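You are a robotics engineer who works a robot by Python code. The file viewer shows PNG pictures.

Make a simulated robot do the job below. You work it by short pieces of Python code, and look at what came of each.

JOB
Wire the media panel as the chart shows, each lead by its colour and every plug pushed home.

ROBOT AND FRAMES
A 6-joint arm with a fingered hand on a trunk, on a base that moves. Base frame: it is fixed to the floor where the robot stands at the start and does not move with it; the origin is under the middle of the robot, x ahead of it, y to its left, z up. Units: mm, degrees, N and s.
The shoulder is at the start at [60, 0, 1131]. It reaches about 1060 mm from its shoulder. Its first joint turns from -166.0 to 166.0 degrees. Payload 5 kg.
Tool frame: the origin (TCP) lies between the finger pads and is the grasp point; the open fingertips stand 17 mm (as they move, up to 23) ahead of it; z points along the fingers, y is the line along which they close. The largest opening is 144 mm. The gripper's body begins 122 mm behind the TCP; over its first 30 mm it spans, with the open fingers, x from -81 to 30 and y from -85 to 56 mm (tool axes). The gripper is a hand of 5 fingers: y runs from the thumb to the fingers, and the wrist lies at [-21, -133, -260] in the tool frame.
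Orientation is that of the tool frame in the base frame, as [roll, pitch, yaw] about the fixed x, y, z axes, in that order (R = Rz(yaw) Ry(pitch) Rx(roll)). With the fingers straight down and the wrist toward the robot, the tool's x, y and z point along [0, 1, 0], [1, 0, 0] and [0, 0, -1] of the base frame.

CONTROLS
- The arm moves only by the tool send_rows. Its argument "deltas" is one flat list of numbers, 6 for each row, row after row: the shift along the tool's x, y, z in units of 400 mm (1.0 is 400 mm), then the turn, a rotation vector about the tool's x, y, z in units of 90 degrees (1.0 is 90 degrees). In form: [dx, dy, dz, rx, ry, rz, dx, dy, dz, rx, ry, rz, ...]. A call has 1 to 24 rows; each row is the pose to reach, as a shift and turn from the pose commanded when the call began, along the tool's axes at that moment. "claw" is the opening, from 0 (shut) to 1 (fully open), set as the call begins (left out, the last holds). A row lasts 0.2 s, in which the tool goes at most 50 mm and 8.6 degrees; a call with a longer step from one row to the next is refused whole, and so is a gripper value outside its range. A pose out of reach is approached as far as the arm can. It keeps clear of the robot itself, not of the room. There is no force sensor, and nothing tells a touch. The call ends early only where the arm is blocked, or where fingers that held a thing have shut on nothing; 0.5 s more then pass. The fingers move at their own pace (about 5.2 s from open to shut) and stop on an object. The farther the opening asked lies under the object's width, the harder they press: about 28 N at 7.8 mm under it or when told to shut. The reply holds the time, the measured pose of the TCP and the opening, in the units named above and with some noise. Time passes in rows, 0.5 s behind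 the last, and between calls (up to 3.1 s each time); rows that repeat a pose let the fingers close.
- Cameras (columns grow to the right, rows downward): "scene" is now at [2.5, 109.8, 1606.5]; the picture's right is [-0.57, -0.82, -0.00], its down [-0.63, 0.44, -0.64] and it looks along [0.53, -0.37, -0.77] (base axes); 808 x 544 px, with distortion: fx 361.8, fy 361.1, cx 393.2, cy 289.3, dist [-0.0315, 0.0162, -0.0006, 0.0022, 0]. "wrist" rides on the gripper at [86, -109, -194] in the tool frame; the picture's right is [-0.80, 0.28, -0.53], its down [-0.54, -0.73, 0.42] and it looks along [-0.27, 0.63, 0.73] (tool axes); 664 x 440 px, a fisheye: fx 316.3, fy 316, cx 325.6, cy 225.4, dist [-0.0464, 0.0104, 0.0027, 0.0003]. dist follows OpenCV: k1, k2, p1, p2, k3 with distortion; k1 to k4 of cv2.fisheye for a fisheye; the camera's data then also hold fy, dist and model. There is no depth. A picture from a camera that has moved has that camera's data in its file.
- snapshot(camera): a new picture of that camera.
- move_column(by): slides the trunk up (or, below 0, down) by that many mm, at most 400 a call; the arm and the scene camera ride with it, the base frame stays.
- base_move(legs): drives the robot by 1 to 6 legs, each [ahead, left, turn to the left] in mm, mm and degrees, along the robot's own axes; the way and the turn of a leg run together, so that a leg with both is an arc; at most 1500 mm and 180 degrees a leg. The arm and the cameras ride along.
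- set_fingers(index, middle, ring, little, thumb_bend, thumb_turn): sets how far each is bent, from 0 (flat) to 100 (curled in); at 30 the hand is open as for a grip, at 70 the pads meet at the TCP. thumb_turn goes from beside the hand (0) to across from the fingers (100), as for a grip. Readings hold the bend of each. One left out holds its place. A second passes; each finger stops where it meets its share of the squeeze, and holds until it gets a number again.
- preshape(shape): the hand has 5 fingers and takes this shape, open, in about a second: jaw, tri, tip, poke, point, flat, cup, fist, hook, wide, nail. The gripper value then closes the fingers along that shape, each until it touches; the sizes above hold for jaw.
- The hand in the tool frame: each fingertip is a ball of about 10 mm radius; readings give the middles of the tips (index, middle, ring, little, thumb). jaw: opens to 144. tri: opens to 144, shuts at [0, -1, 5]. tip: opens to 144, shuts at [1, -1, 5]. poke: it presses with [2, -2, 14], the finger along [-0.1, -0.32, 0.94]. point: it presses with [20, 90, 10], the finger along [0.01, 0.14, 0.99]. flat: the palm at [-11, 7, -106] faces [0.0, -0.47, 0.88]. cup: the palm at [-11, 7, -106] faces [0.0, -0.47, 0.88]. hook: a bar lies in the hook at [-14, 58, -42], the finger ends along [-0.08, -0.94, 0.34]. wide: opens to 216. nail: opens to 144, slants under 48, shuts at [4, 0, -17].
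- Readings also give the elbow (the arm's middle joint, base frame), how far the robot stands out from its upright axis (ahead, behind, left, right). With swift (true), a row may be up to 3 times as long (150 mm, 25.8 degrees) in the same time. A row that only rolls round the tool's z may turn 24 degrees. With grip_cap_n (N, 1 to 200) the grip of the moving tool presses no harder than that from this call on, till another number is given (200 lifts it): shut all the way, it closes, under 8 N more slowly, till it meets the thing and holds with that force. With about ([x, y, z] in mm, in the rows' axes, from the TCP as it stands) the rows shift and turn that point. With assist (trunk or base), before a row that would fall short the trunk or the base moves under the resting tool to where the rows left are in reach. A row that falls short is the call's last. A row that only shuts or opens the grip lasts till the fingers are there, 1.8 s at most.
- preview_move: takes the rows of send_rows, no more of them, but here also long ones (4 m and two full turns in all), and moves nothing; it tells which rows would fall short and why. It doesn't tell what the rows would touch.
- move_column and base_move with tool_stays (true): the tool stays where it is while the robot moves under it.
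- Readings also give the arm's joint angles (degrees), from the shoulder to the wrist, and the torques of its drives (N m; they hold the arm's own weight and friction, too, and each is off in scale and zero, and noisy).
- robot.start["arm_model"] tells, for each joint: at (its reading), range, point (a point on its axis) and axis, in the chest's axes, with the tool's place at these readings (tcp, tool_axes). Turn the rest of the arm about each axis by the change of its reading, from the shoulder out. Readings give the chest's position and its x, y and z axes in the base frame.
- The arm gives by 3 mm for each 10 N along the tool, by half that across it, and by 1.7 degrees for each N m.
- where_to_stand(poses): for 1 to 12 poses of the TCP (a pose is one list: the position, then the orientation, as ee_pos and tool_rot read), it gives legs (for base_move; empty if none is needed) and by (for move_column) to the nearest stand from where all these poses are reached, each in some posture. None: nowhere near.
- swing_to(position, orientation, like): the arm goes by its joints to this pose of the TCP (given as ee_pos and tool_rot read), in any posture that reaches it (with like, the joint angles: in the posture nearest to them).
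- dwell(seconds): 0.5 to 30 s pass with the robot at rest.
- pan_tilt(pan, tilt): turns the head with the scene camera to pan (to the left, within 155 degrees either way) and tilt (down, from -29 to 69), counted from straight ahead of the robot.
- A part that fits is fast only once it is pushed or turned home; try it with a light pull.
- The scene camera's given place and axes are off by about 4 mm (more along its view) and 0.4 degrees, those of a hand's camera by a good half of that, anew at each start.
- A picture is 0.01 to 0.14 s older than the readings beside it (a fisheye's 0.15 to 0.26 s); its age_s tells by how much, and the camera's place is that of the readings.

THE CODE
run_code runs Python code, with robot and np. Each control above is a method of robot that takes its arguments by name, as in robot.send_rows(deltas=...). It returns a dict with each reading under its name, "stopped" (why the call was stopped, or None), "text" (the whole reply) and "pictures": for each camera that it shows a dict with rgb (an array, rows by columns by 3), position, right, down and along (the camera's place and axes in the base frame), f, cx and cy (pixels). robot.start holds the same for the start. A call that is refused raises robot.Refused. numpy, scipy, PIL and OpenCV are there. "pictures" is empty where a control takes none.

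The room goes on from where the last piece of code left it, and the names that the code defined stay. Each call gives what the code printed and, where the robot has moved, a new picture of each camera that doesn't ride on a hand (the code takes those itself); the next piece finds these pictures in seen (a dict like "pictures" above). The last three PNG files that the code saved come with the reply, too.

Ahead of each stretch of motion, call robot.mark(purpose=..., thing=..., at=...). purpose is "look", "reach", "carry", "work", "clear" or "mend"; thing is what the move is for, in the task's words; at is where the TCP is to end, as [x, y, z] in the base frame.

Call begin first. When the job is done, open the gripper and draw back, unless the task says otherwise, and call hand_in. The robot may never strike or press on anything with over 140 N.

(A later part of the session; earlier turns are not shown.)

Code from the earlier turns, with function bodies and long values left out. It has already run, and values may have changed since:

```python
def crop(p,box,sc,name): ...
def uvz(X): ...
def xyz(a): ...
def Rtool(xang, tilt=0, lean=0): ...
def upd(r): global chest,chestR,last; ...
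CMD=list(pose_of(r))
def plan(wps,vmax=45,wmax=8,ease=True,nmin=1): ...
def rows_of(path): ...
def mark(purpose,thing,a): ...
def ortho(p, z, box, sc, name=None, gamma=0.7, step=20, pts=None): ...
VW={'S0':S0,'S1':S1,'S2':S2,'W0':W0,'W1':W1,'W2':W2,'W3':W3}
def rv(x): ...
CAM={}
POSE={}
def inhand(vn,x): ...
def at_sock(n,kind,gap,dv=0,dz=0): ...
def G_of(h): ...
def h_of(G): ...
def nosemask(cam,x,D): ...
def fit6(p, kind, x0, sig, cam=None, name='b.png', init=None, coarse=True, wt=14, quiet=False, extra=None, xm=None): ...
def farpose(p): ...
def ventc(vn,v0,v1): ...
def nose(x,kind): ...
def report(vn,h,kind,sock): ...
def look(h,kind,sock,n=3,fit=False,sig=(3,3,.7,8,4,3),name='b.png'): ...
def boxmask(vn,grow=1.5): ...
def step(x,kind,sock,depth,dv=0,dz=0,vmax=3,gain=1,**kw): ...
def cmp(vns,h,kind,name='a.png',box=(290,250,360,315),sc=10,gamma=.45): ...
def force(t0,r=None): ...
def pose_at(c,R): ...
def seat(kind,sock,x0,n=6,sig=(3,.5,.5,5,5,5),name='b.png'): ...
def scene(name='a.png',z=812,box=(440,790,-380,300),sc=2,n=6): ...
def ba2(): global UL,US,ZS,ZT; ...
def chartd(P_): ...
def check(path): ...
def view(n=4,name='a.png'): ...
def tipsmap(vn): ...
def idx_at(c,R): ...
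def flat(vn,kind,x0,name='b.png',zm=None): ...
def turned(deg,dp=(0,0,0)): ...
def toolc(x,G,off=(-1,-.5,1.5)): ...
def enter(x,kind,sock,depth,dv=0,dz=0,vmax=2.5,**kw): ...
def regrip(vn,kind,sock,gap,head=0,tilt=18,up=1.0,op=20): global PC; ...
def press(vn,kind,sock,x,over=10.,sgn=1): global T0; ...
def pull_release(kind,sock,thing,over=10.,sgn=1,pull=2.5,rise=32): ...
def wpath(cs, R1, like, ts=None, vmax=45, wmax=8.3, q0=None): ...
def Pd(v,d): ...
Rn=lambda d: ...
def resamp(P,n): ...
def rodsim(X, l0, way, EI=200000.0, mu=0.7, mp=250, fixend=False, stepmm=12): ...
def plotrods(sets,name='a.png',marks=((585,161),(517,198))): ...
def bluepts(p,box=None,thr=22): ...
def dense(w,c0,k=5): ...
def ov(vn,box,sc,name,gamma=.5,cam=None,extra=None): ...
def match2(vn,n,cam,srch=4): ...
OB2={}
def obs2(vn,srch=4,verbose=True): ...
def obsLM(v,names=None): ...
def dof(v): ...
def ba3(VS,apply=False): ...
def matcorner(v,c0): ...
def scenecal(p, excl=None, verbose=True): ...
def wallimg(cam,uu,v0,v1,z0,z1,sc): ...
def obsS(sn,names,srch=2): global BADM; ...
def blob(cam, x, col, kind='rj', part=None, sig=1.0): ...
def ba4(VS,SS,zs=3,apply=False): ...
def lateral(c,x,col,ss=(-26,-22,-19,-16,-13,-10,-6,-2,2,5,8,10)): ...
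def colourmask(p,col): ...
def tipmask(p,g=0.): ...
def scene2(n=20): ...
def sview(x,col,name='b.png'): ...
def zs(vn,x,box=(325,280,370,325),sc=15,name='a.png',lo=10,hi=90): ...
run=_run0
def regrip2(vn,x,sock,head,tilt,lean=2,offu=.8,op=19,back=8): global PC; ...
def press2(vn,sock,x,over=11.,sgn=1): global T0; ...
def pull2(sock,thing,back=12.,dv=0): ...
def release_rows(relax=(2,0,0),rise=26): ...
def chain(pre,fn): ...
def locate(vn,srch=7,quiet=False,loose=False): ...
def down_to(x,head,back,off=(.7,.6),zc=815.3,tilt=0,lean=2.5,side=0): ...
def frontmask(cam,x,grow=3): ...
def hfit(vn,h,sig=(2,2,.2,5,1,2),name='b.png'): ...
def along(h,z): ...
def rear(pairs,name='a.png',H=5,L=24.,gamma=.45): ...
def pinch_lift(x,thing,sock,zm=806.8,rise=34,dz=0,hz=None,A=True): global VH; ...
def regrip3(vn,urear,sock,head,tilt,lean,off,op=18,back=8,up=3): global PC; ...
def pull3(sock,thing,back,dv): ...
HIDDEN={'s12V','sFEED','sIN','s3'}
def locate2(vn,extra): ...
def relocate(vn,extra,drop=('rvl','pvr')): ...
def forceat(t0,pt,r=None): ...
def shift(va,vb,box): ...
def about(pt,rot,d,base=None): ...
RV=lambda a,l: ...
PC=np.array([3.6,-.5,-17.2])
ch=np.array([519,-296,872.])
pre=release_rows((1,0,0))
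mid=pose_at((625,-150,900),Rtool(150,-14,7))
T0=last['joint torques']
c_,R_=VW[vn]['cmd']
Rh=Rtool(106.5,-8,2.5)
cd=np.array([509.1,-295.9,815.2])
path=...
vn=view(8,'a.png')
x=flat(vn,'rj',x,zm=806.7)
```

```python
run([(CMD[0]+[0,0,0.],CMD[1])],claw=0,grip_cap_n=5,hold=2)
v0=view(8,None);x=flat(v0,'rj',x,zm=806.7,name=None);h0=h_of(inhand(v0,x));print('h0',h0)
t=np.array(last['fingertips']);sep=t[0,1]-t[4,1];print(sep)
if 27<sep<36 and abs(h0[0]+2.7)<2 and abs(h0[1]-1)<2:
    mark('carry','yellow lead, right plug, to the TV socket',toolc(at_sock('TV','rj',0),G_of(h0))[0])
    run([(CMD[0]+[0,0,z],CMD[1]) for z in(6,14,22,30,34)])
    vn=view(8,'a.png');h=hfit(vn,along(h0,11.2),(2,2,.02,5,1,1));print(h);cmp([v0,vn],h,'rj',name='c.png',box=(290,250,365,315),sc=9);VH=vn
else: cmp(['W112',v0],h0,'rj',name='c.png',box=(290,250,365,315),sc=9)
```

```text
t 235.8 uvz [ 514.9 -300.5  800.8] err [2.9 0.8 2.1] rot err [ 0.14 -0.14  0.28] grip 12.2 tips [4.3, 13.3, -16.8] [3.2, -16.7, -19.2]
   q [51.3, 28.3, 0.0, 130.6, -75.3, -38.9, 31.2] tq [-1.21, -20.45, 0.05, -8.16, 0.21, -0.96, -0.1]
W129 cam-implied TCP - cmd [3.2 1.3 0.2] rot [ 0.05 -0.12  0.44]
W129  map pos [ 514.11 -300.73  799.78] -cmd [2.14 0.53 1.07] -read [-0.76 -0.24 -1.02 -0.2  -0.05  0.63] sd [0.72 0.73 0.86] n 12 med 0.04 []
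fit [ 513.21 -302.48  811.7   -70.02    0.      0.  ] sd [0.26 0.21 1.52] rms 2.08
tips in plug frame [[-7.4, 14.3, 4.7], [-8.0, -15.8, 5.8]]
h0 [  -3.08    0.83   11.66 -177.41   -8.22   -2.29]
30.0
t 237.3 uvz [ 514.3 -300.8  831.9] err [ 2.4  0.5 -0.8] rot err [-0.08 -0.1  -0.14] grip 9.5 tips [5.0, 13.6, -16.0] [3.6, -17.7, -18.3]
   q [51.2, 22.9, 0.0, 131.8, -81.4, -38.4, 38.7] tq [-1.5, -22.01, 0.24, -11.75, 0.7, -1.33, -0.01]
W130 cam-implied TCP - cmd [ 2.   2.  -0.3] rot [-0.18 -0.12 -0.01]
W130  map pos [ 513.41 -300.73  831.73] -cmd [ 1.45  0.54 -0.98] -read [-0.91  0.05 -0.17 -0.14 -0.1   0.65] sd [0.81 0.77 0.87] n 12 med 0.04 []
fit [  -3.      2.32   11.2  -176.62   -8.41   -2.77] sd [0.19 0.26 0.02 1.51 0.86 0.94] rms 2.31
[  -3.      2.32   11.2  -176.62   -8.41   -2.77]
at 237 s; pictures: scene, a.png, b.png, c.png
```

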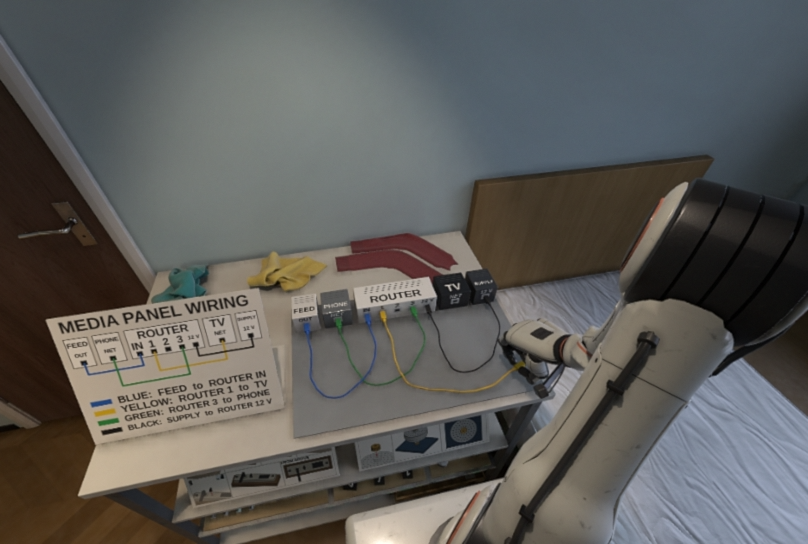

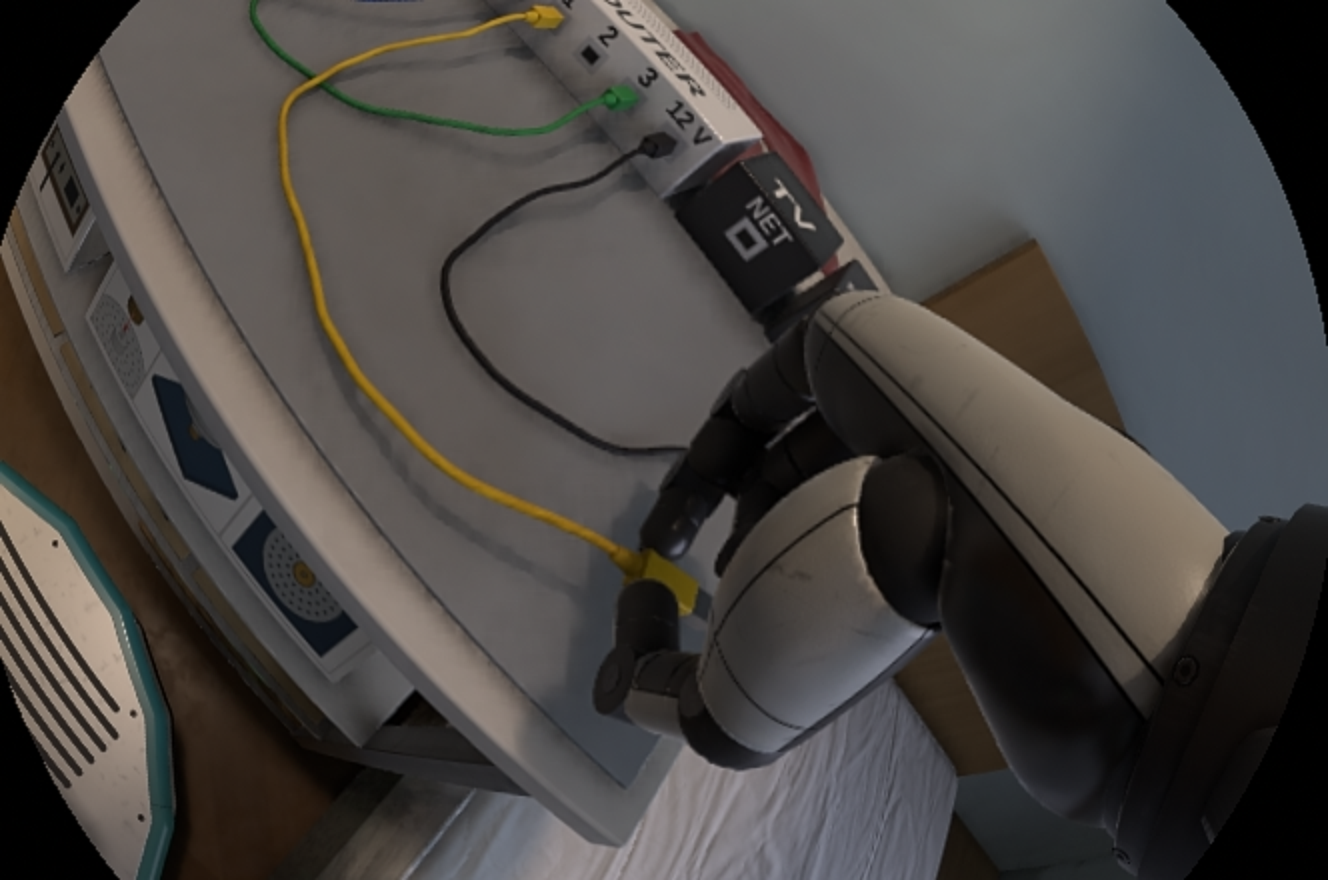

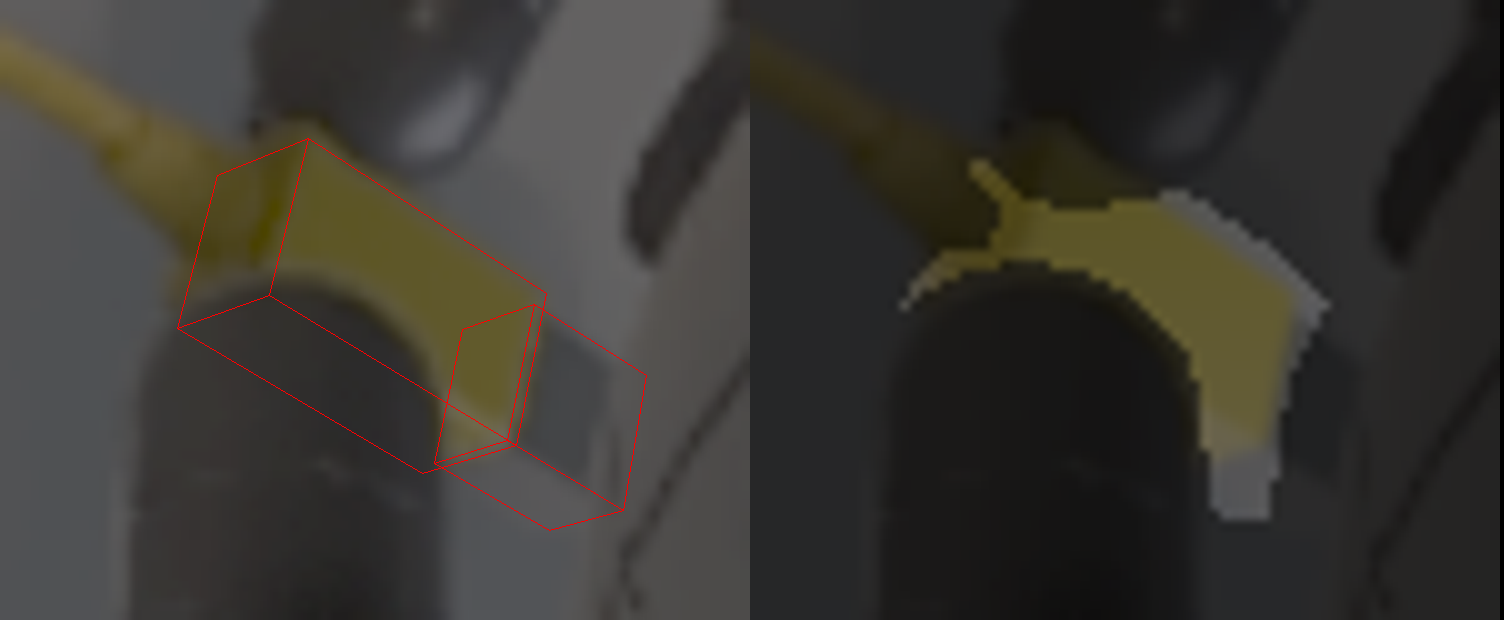

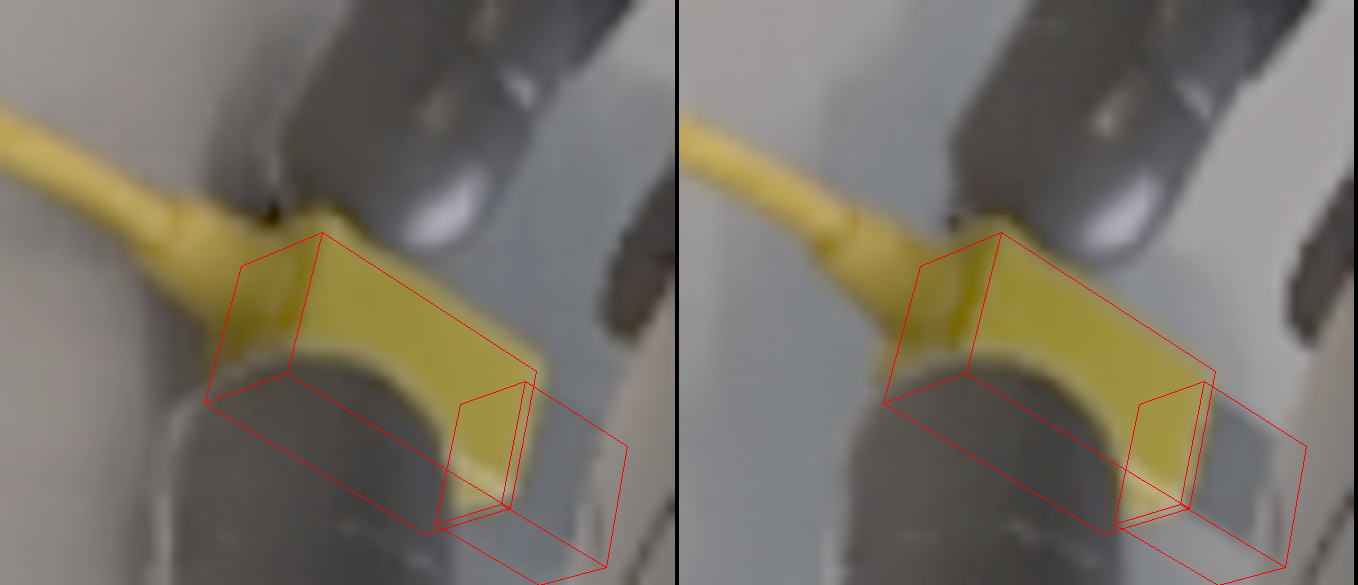

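```python
ha=np.array([-2.5,2.1,11.2,178.6,-8,-3]);cmp(['W113',vn],ha,'rj',name='c.png',box=(300,262,362,318),sc=12)
print(fit6(VW[vn],'rj',ha,(2,2,.02,5,1,1),name='b.png'))
```

```text
fit [ -2.75   2.28  11.2  182.13  -7.82  -3.53] sd [0.18 0.24 0.02 1.34 0.85 0.94] rms 2.26
[ -2.75   2.28  11.2  182.13  -7.82  -3.53]
at 237 s; pictures: c.png, b.png
```

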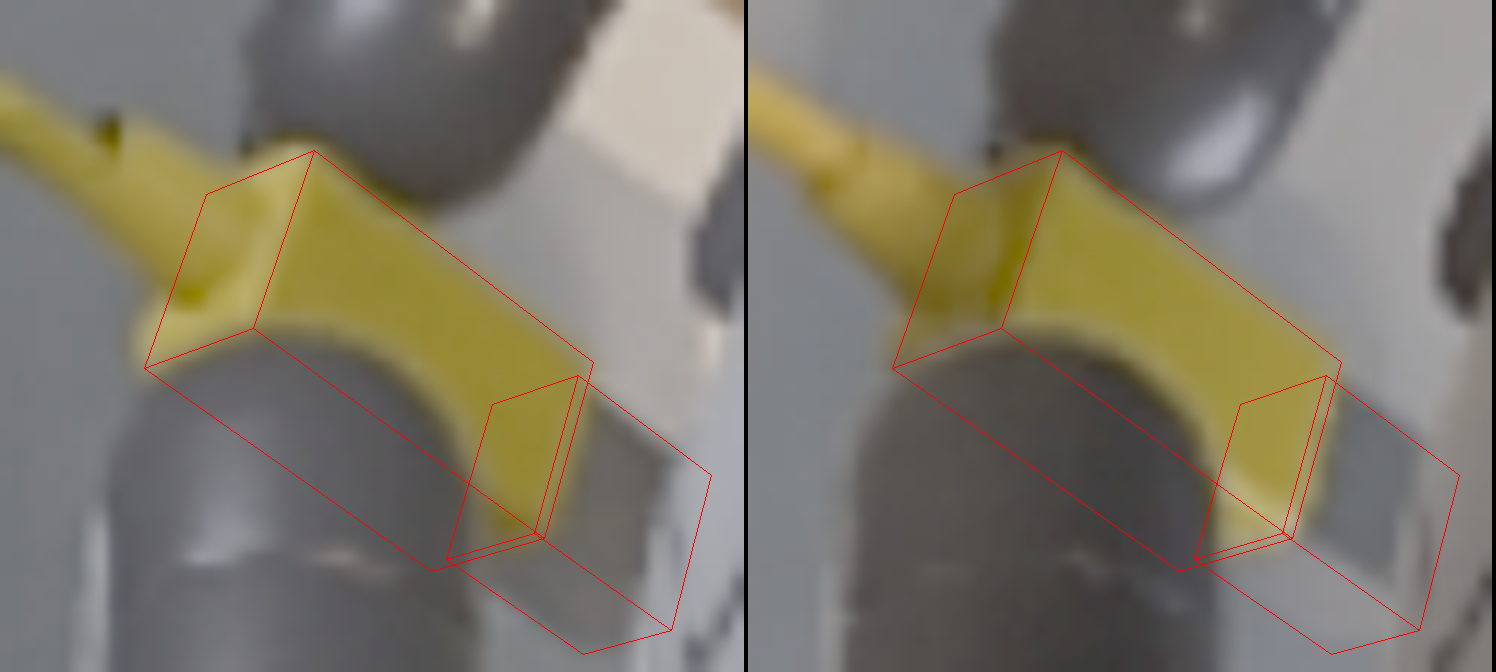

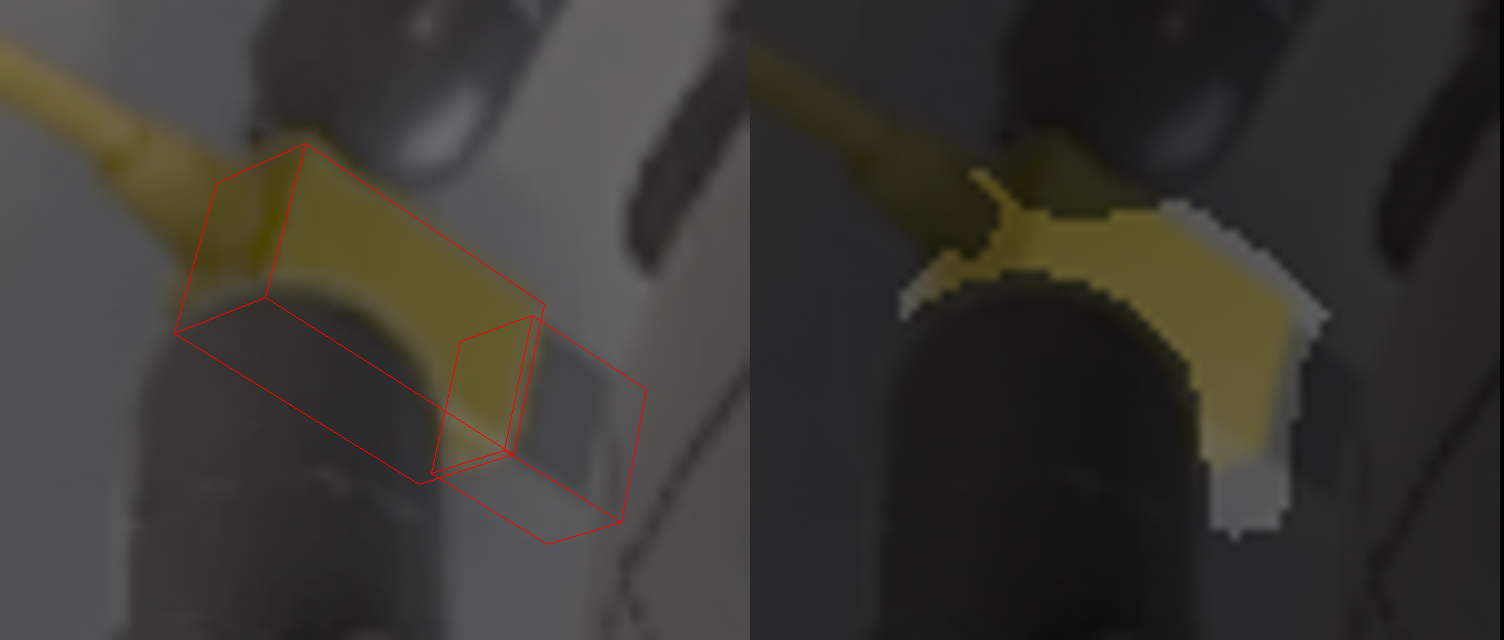

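```python
h=along(np.array([-2.55,1.9,11.2,179.3,-7.8,-3.]),10.7);Gd=G_of(h);of=(1,0.3,1.5)
wps=[toolc([590,-285,890,-48,0,0],Gd,of),toolc([665,-238,885,-14,0,0],Gd,of),toolc([705,-220,852,0,0,0],Gd,of),toolc(at_sock('TV','rj',9),Gd,of)]
path=plan(wps,vmax=32);assert check(path)<1;print(np.round([uvz(p+R@Gd[0]) for p,R in path]))
print(robot.preview_move(deltas=rows_of(path))['text'][:60])
run(path,claw=0,grip_cap_n=12,hold=3)
vn,_,x=look(h,'rj','TV',n=10);h2=hfit(vn,h,(2,2,.02,5,1,1));x=report(vn,h2,'rj','TV');crop(VW[vn],(0,0,664,440),2,'a.png');print([k[1] for k in OB2 if k[0]==vn]);sview(x,'y','c.png');Tf=last['joint torques']
```

```text
rows 12 end q [  30.   57.    0.   69. -115.  -90.   66.] err 0.0 max dq 8.1 min |q6| 40 chart clearance arm/cam/hand [529. 546. 433.]
[[ 521. -302.  852.]
 [ 541. -298.  868.]
 [ 565. -293.  884.]
 [ 587. -286.  891.]
 [ 606. -278.  891.]
 [ 623. -267.  891.]
 [ 638. -256.  890.]
 [ 655. -244.  888.]
 [ 674. -233.  883.]
 [ 696. -222.  862.]
 [ 716. -219.  847.]
 [ 727. -219.  841.]]
every row is in reach
fingertips at the last pose, as now be
t 240.6 uvz [ 728.2 -215.3  826.3] err [ 2.7  1.3 -3.8] rot err [-0.33  0.02 -0.04] grip 9.2 tips [5.0, 13.6, -16.0] [3.9, -16.9, -17.9]
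   q [29.8, 57.0, 0.0, 68.8, -115.0, -89.2, 65.8] tq [-1.32, -37.07, 0.0, -14.44, 1.64, -0.23, -0.12]
W131 cam-implied TCP - cmd [ 3.1  0.6 -4.2] rot [-0.26 -0.07  0.25]
W131  map pos [ 726.66 -215.45  826.92] -cmd [ 1.14  1.13 -3.18] -read [-1.55 -0.15  0.62 -0.05 -0.12  0.83] sd [0.77 0.17 0.65] n 8 med 0.12 []
  nose: depth -6.85 dv 1.86 dz -1.62 ang [ 0.79  0.09 -0.38]
fit [ -2.54   1.79  10.7  180.78  -7.9   -3.13] sd [0.31 0.27 0.02 1.55 0.91 0.97] rms 2.43
  nose: depth -7.11 dv 2.29 dz -1.68 ang [ 2.26  0.05 -0.71]
['tvr', 'SU', 'svl', 'PH', 'ON', 'wOUT', 'wNET', 'wIN']
[[ 1.99  1.91  1.6  -1.57 -1.   -0.8 ]
 [ 2.1   2.07  1.57 -2.14 -0.92 -0.8 ]]
at 241 s; pictures: scene, b.png, a.png, c.png
```

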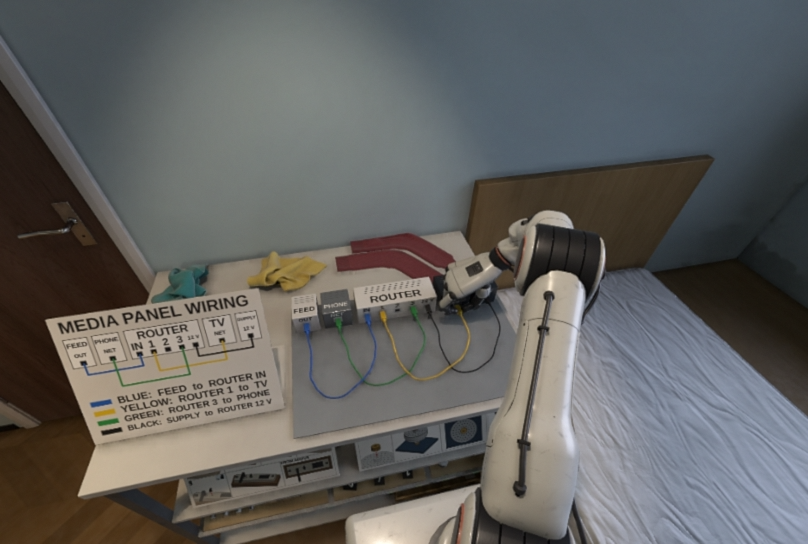

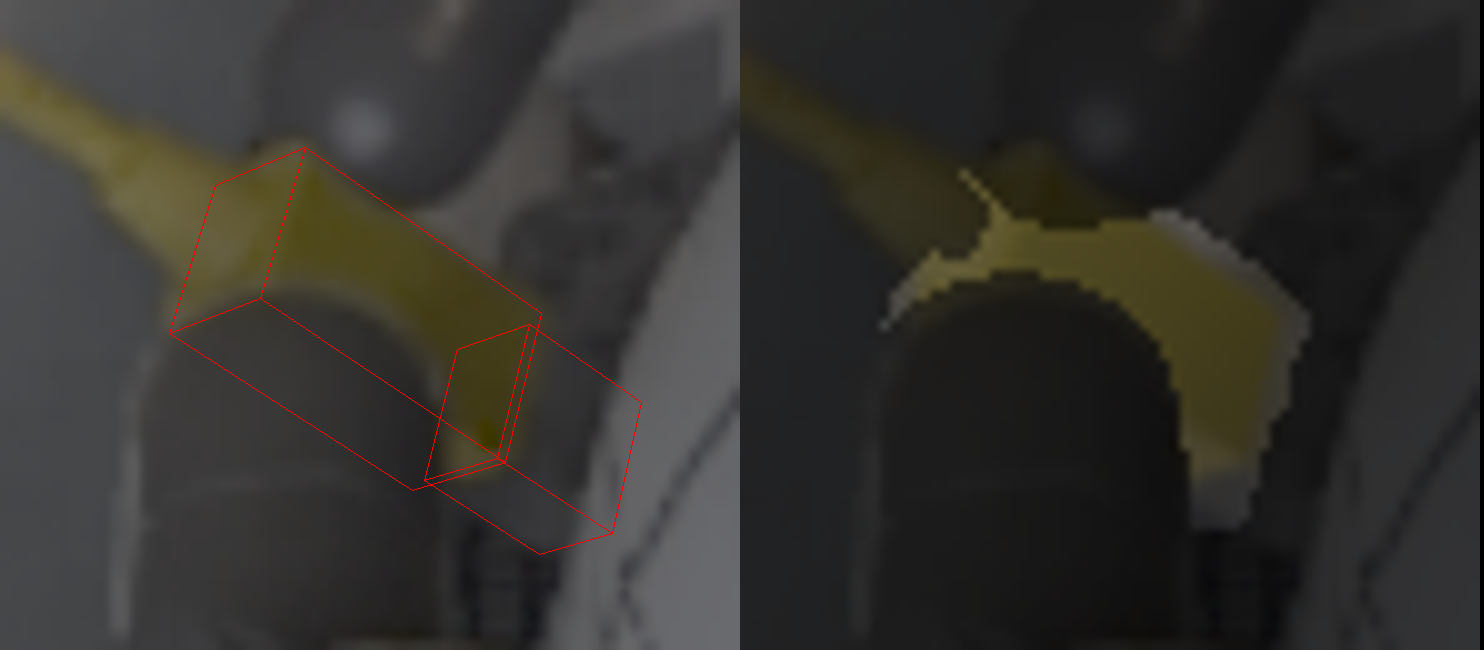

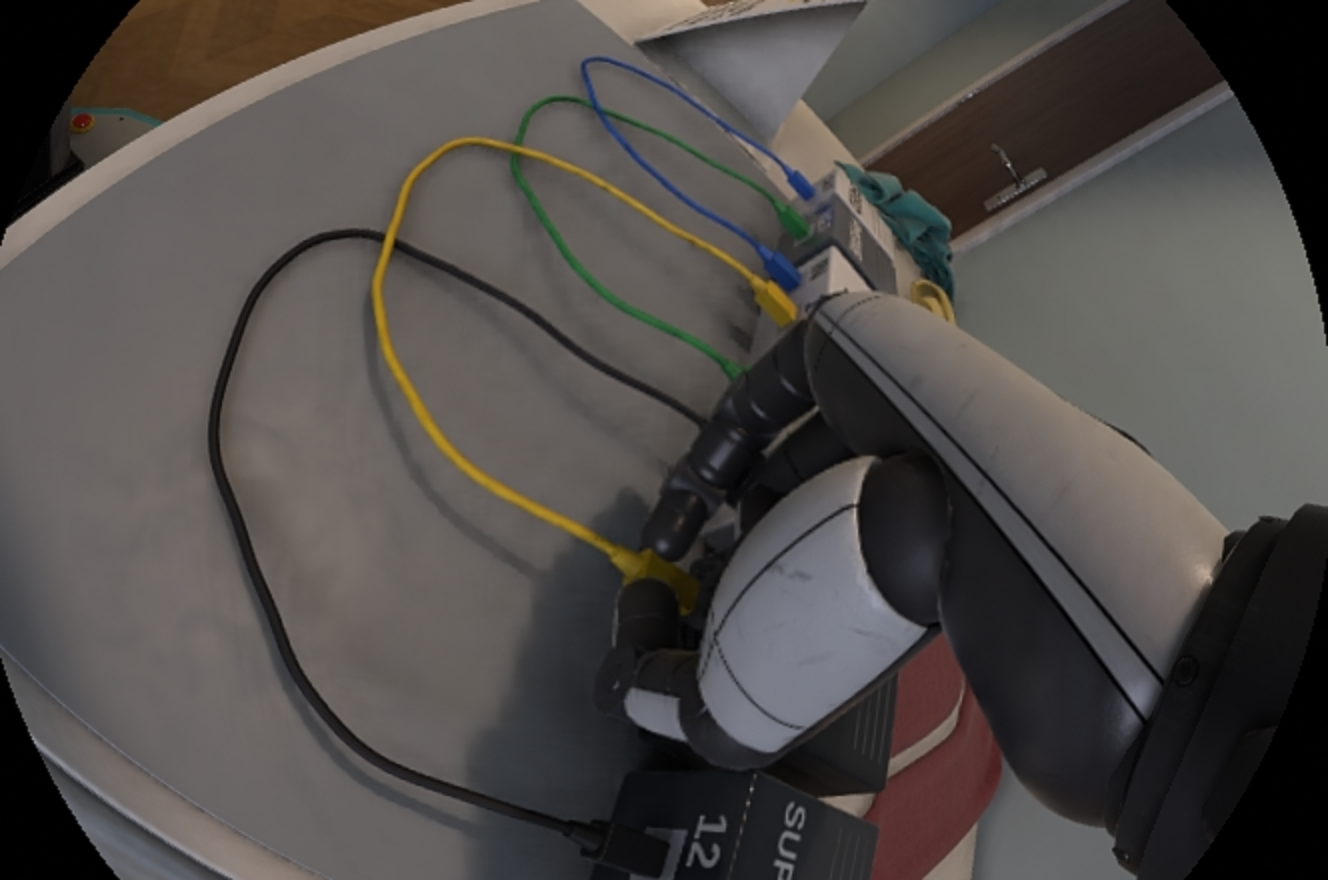

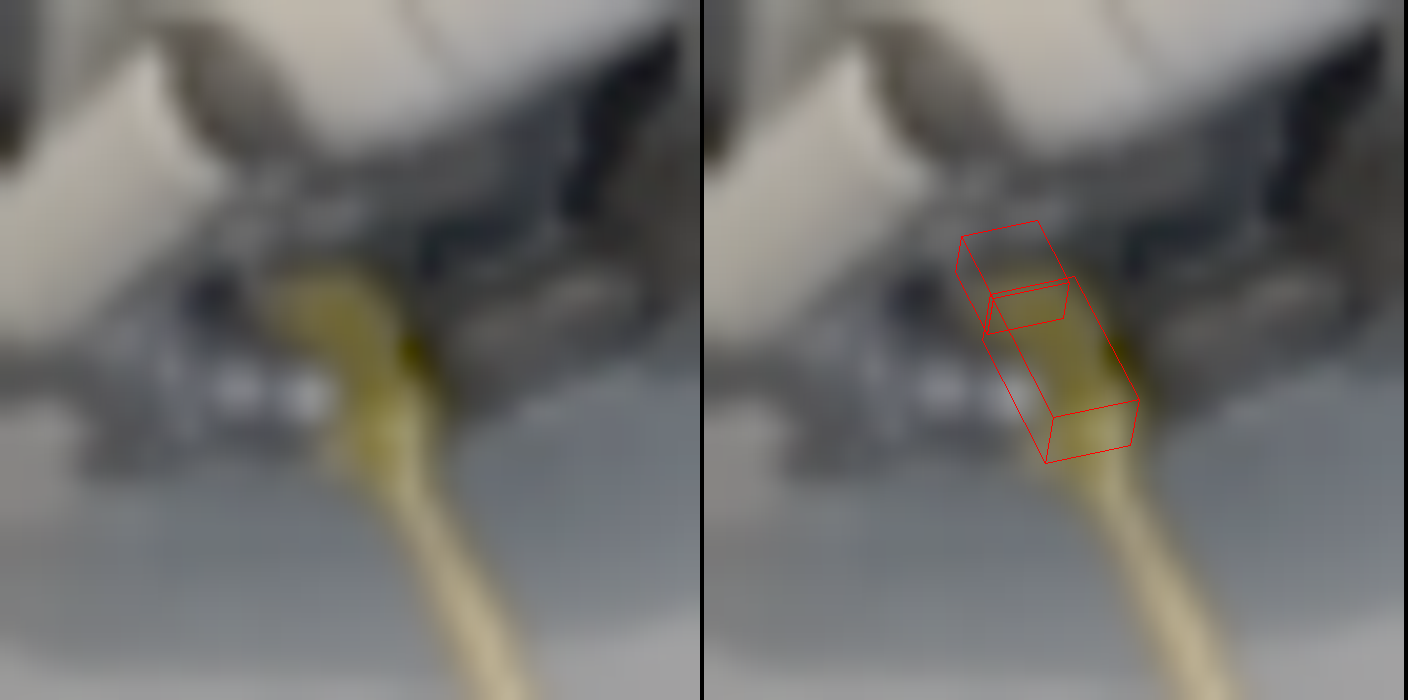

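```python
h=(h+h2)/2;x=report(vn,h,'rj','TV')
step(x,'rj','TV',-2.0,dv=.2,dz=.3,vmax=3.5,hold=2);print('F',force(Tf));T0=last['joint torques']
vn,_,x=look(h,'rj','TV',n=14);print([k[1] for k in OB2 if k[0]==vn]);h2=hfit(vn,h,(2,2,.02,5,1,1),None);x=report(vn,h2,'rj','TV');sview(x,'y');zs(vn,x,box=(310,262,365,322),sc=12,lo=5,hi=80)
rear([('W101','PHONE'),('W116','1'),('W131','TV'),(vn,'TV')],'c.png')
```

```text
nose: depth -6.98 dv 2.07 dz -1.65 ang [ 1.53  0.07 -0.54]
step [ 4.98 -1.87  1.95]
t 241.5 uvz [ 734.  -216.7  829.5] err [ 3.5  1.8 -2.5] rot err [-0.23  0.02 -0.03] grip 9.2 tips [5.0, 13.6, -16.0] [3.9, -16.9, -17.9]
   q [29.7, 57.6, 0.0, 67.2, -114.7, -90.2, 67.0] tq [-1.26, -37.32, -0.01, -14.62, 1.64, -0.22, -0.08]
F [-0.04 -0.13  0.42]
W132 cam-implied TCP - cmd [ 3.9  1.9 -1.6] rot [-0.31 -0.05  0.19]
W132  map pos [ 731.97 -216.93  830.15] -cmd [ 1.46  1.52 -1.9 ] -read [-2.02 -0.26  0.65 -0.13 -0.04  0.74] sd [0.52 0.13 0.46] n 9 med 0.08 []
  nose: depth -1.66 dv 0.56 dz 1.54 ang [ 1.45 -0.   -0.53]
['tvr', 'SU', 'PP', 'svl', 'PH', 'ON', 'wNET', 'wIN', 'w1']
fit [ -1.97   1.87  10.7  180.24  -7.82  -3.08] sd [0.29 0.33 0.02 1.61 0.9  0.97] rms 2.36
  nose: depth -2.34 dv 0.46 dz 1.46 ang [ 1.65  0.04 -0.57]
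[[ 2.34  2.24  2.05 -1.04 -0.35  0.  ]
 [ 2.78  2.88  2.53 -1.63 -0.51 -0.35]]
at 242 s; pictures: scene, b.png, a.png, c.png
```

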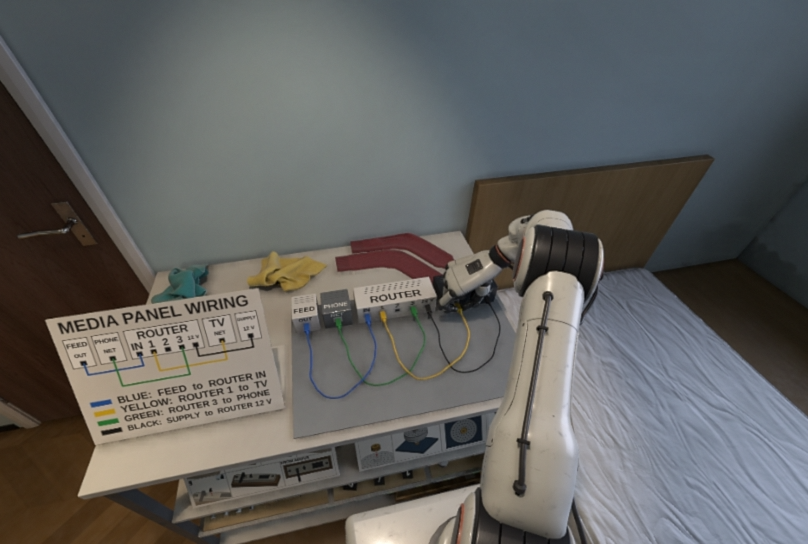

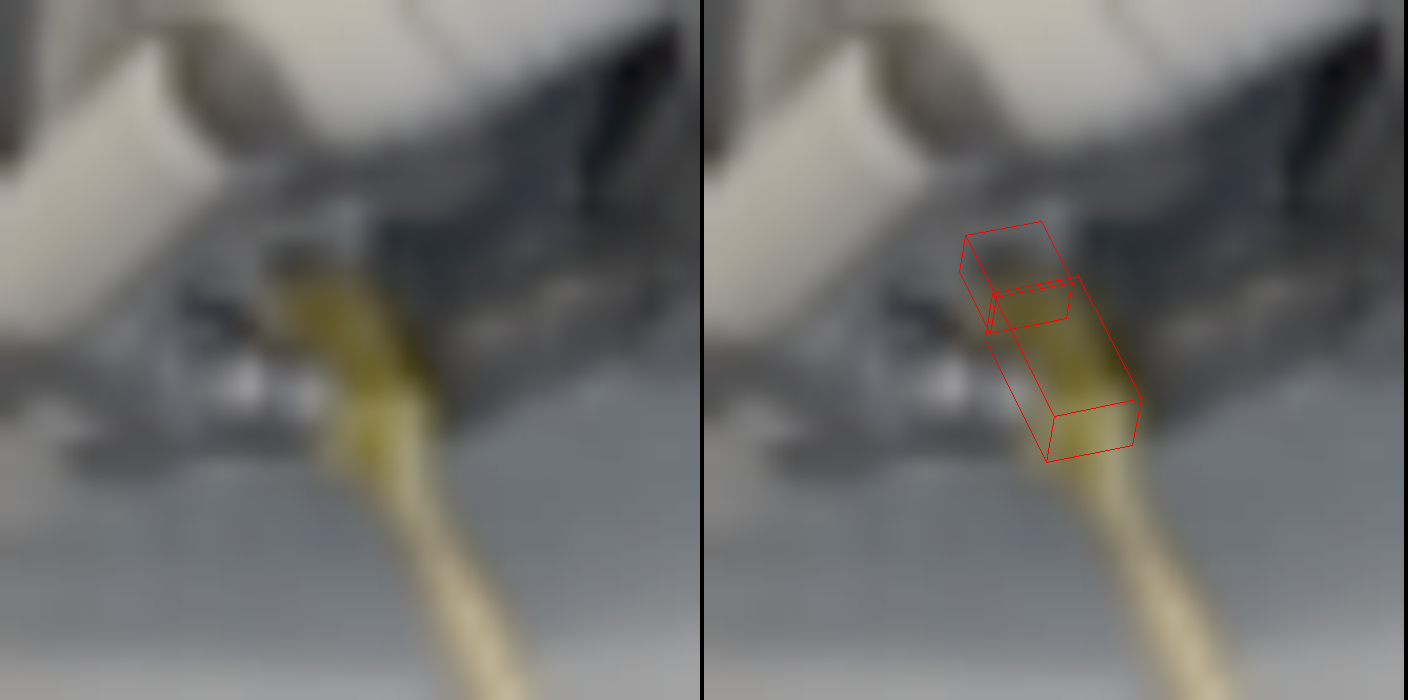

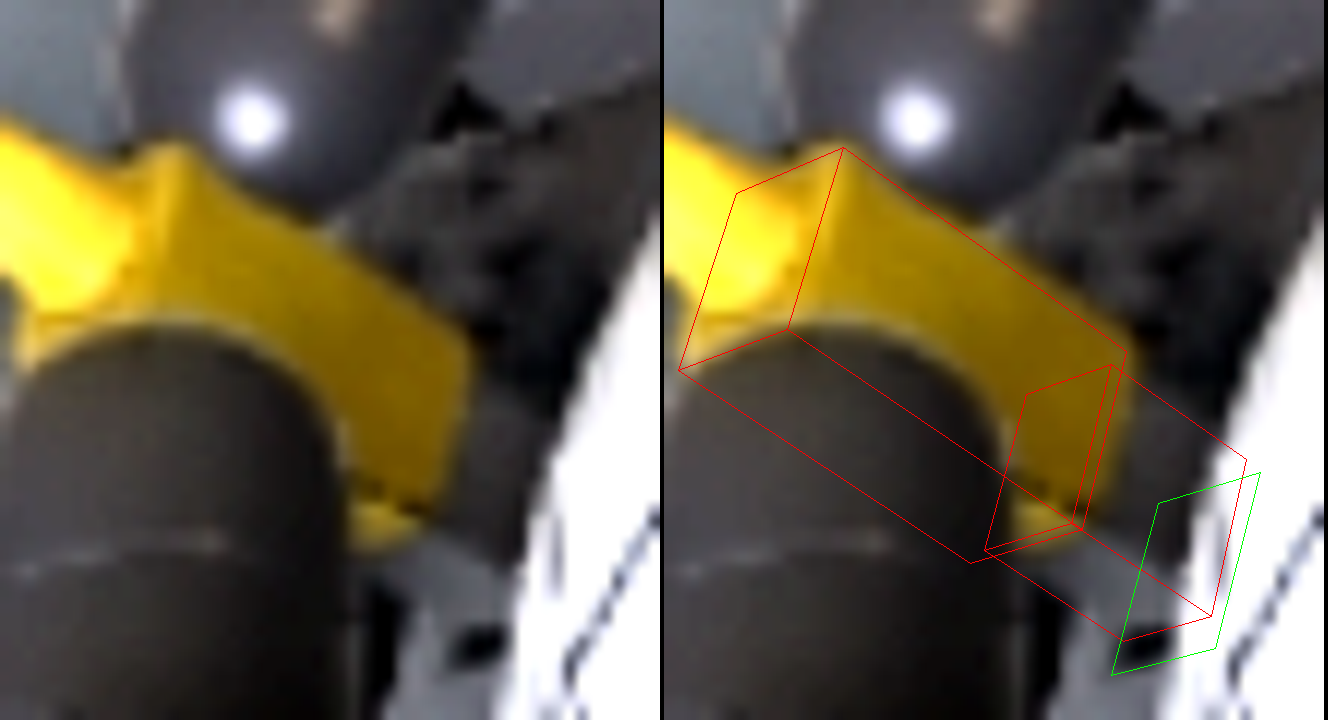

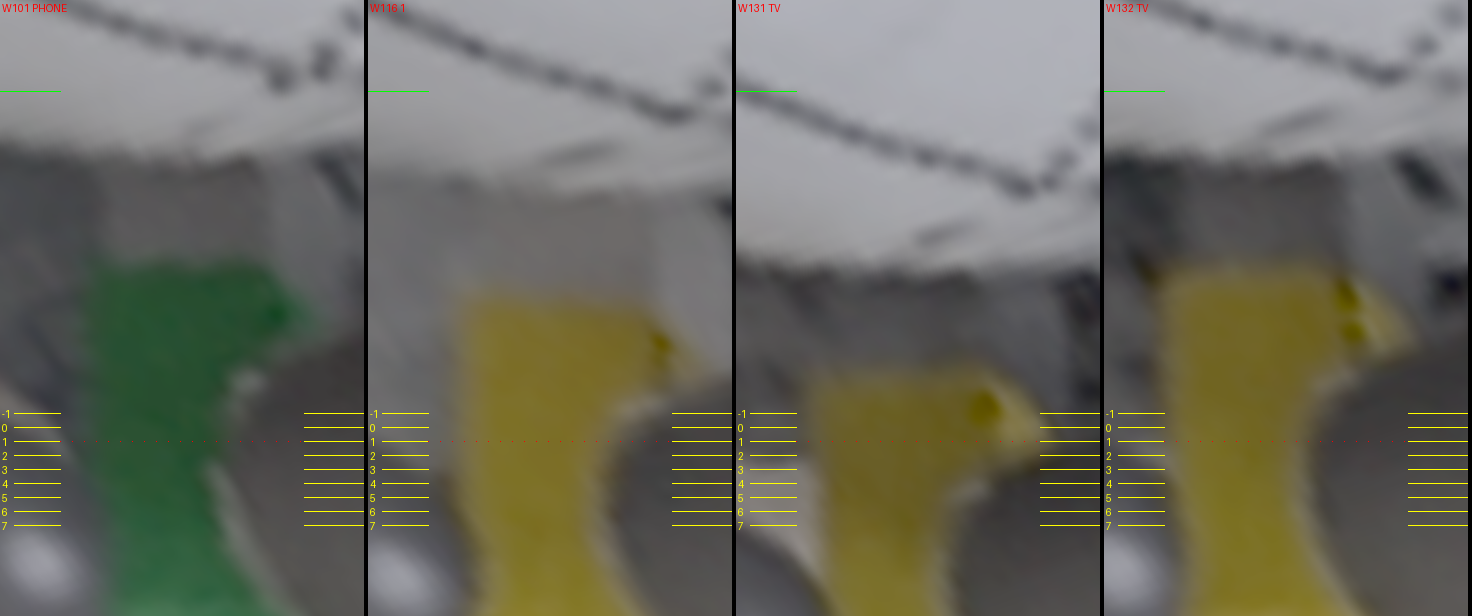

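```python
h=(h+h2)/2
mark('work','yellow lead, right plug, into the TV socket',toolc(at_sock('TV','rj',-9),G_of(h))[0])
run([(CMD[0]+xyz(d),CMD[1]) for d in((.5,-.8,-1.1),(3,-1,-1.1),(5.6,-1.2,-1.1))],hold=2);print('F',force(T0))
for pt in([3.6,0,-12],[-25,20,-45]): print(pt,*forceat(T0,pt))
HIDDEN.add('sTV')
vn,_,x=look(h,'rj','TV',n=14);h3=hfit(vn,h,(2,2,.02,5,1,1));x=report(vn,h3,'rj','TV');zs(vn,x,box=(310,262,365,322),sc=12,lo=5,hi=80);rear([('W103','PHONE'),('W132','TV'),(vn,'TV'),('W120','1')],'c.png')
```

```text
t 242.6 uvz [ 736.9 -217.2  829. ] err [ 0.8  2.4 -1.9] rot err [-0.33  0.02 -0.04] grip 9.3 tips [5.0, 13.6, -16.0] [3.9, -16.9, -17.9]
   q [29.5, 58.4, 0.0, 65.8, -114.5, -90.7, 67.6] tq [-1.58, -38.18, 0.2, -15.5, 2.13, 0.3, -0.17]
F [ 2.3  -0.07  0.29]
[3.6, 0, -12] [ 2.43 -0.05  0.34] [-0.23  0.03 -0.27 -0.16 -0.16 -0.23]
[-25, 20, -45] [ 2.46 -0.06  0.44] [-0.13  0.03 -0.23 -0.06 -0.    1.03]
W133 cam-implied TCP - cmd [ 0.2  1.7 -3. ] rot [-0.3   0.01  0.32]
W133  map pos [ 737.17 -217.14  828.09] -cmd [ 1.07  2.51 -2.86] -read [ 0.24  0.09 -0.91  0.13 -0.07  1.  ] sd [0.55 0.14 0.48] n 8 med 0.06 []
  nose: depth 3.20 dv 0.37 dz -0.55 ang [ 1.79  0.06 -0.39]
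fit [ -2.6    1.9   10.7  181.06  -7.9   -2.93] sd [0.27 0.37 0.02 1.89 0.93 0.97] rms 2.43
  nose: depth 3.47 dv 0.65 dz -0.52 ang [ 2.7   0.04 -0.37]
at 243 s; pictures: scene, b.png, a.png, c.png
```

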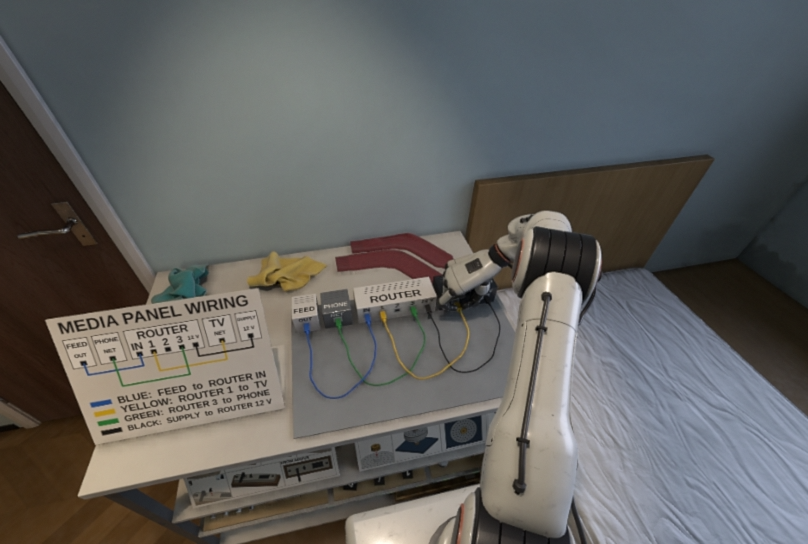

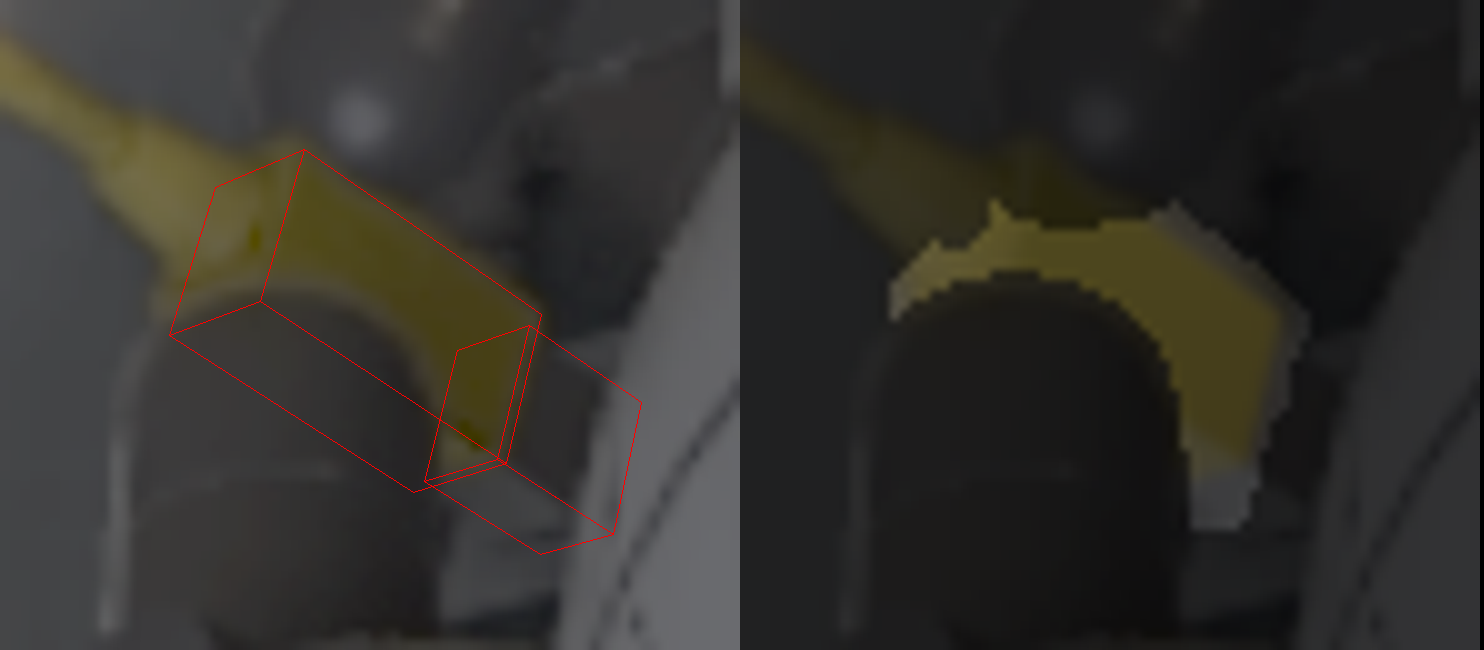

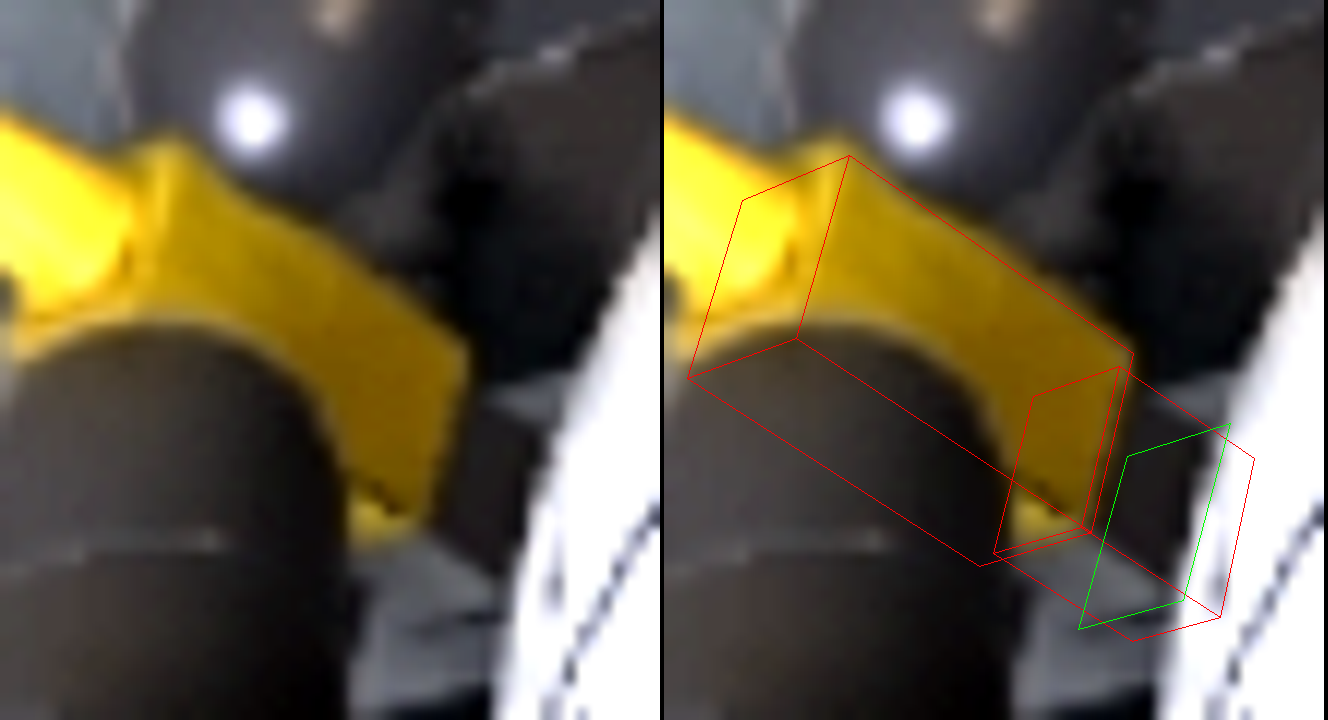

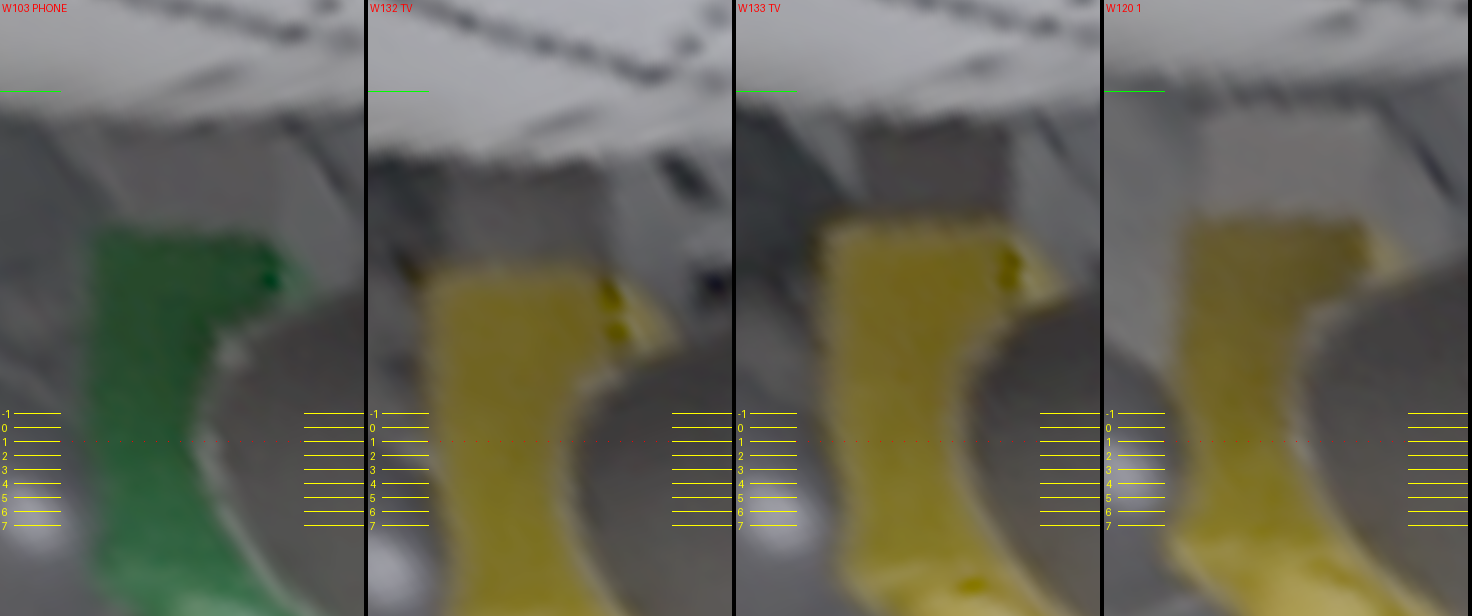

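```python
R0=CMD[1].copy();c0=uvz(CMD[0]+R0@PC);RV=lambda a:rv(xyz((0,-a,0)))@R0;print(c0)
path=[pose_at(c0+[du,dv,dz],RV(a)) for du,dv,dz,a in((2.2,-.3,.3,1),(4,-.5,.3,4),(6,-.6,.3,8),(8,-.7,.2,12),(10.5,-.8,.2,15))]
assert check(path)<1
run(path,hold=2);print('F',force(T0))
for pt in([3.6,0,-12],[-25,20,-45]): print(pt,*forceat(T0,pt))
vn=view(12,'b.png');rear([('W121','1'),('W133','TV'),(vn,'TV')]);print([k[1] for k in OB2 if k[0]==vn])
```

```text
[ 730.21 -221.06  847.45]
rows 5 end q [  32.   52.    0.   79. -108.  -79.   43.] err 0.0 max dq 6.5 min |q6| 79 chart clearance arm/cam/hand [527. 595. 444.]
t 244.1 uvz [ 750.4 -219.   832.1] err [-0.3  1.4 -1.1] rot err [-0.04 -0.07  0.26] grip 9.3 tips [5.0, 13.6, -16.0] [4.8, -16.6, -18.5]
   q [32.1, 52.6, 0.0, 78.4, -107.9, -78.9, 43.4] tq [-0.85, -37.48, 0.28, -18.29, 2.76, 1.17, -0.29]
F [ 6.63 -2.4  -0.75]
[3.6, 0, -12] [ 6.38 -2.15  0.06] [-0.66 -1.77  0.93 -0.85 -0.13 -1.76]
[-25, 20, -45] [ 6.5  -2.21  0.33] [-0.33 -1.7   1.15 -0.16  0.52  2.55]
W134 cam-implied TCP - cmd [-1.4  1.2 -1.2] rot [-0.21 -0.09  0.38]
W134  map pos [ 748.76 -218.33  831.8 ] -cmd [-1.91  2.11 -1.43] -read [-1.6   0.68 -0.3  -0.2  -0.04  0.67] sd [0.43 0.12 0.25] n 8 med 0.07 []
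['SU', 'PP', 'svl', 's2', 'wOUT', 'wNET', 'wIN', 'w1']
at 244 s; pictures: scene, b.png, a.png
```

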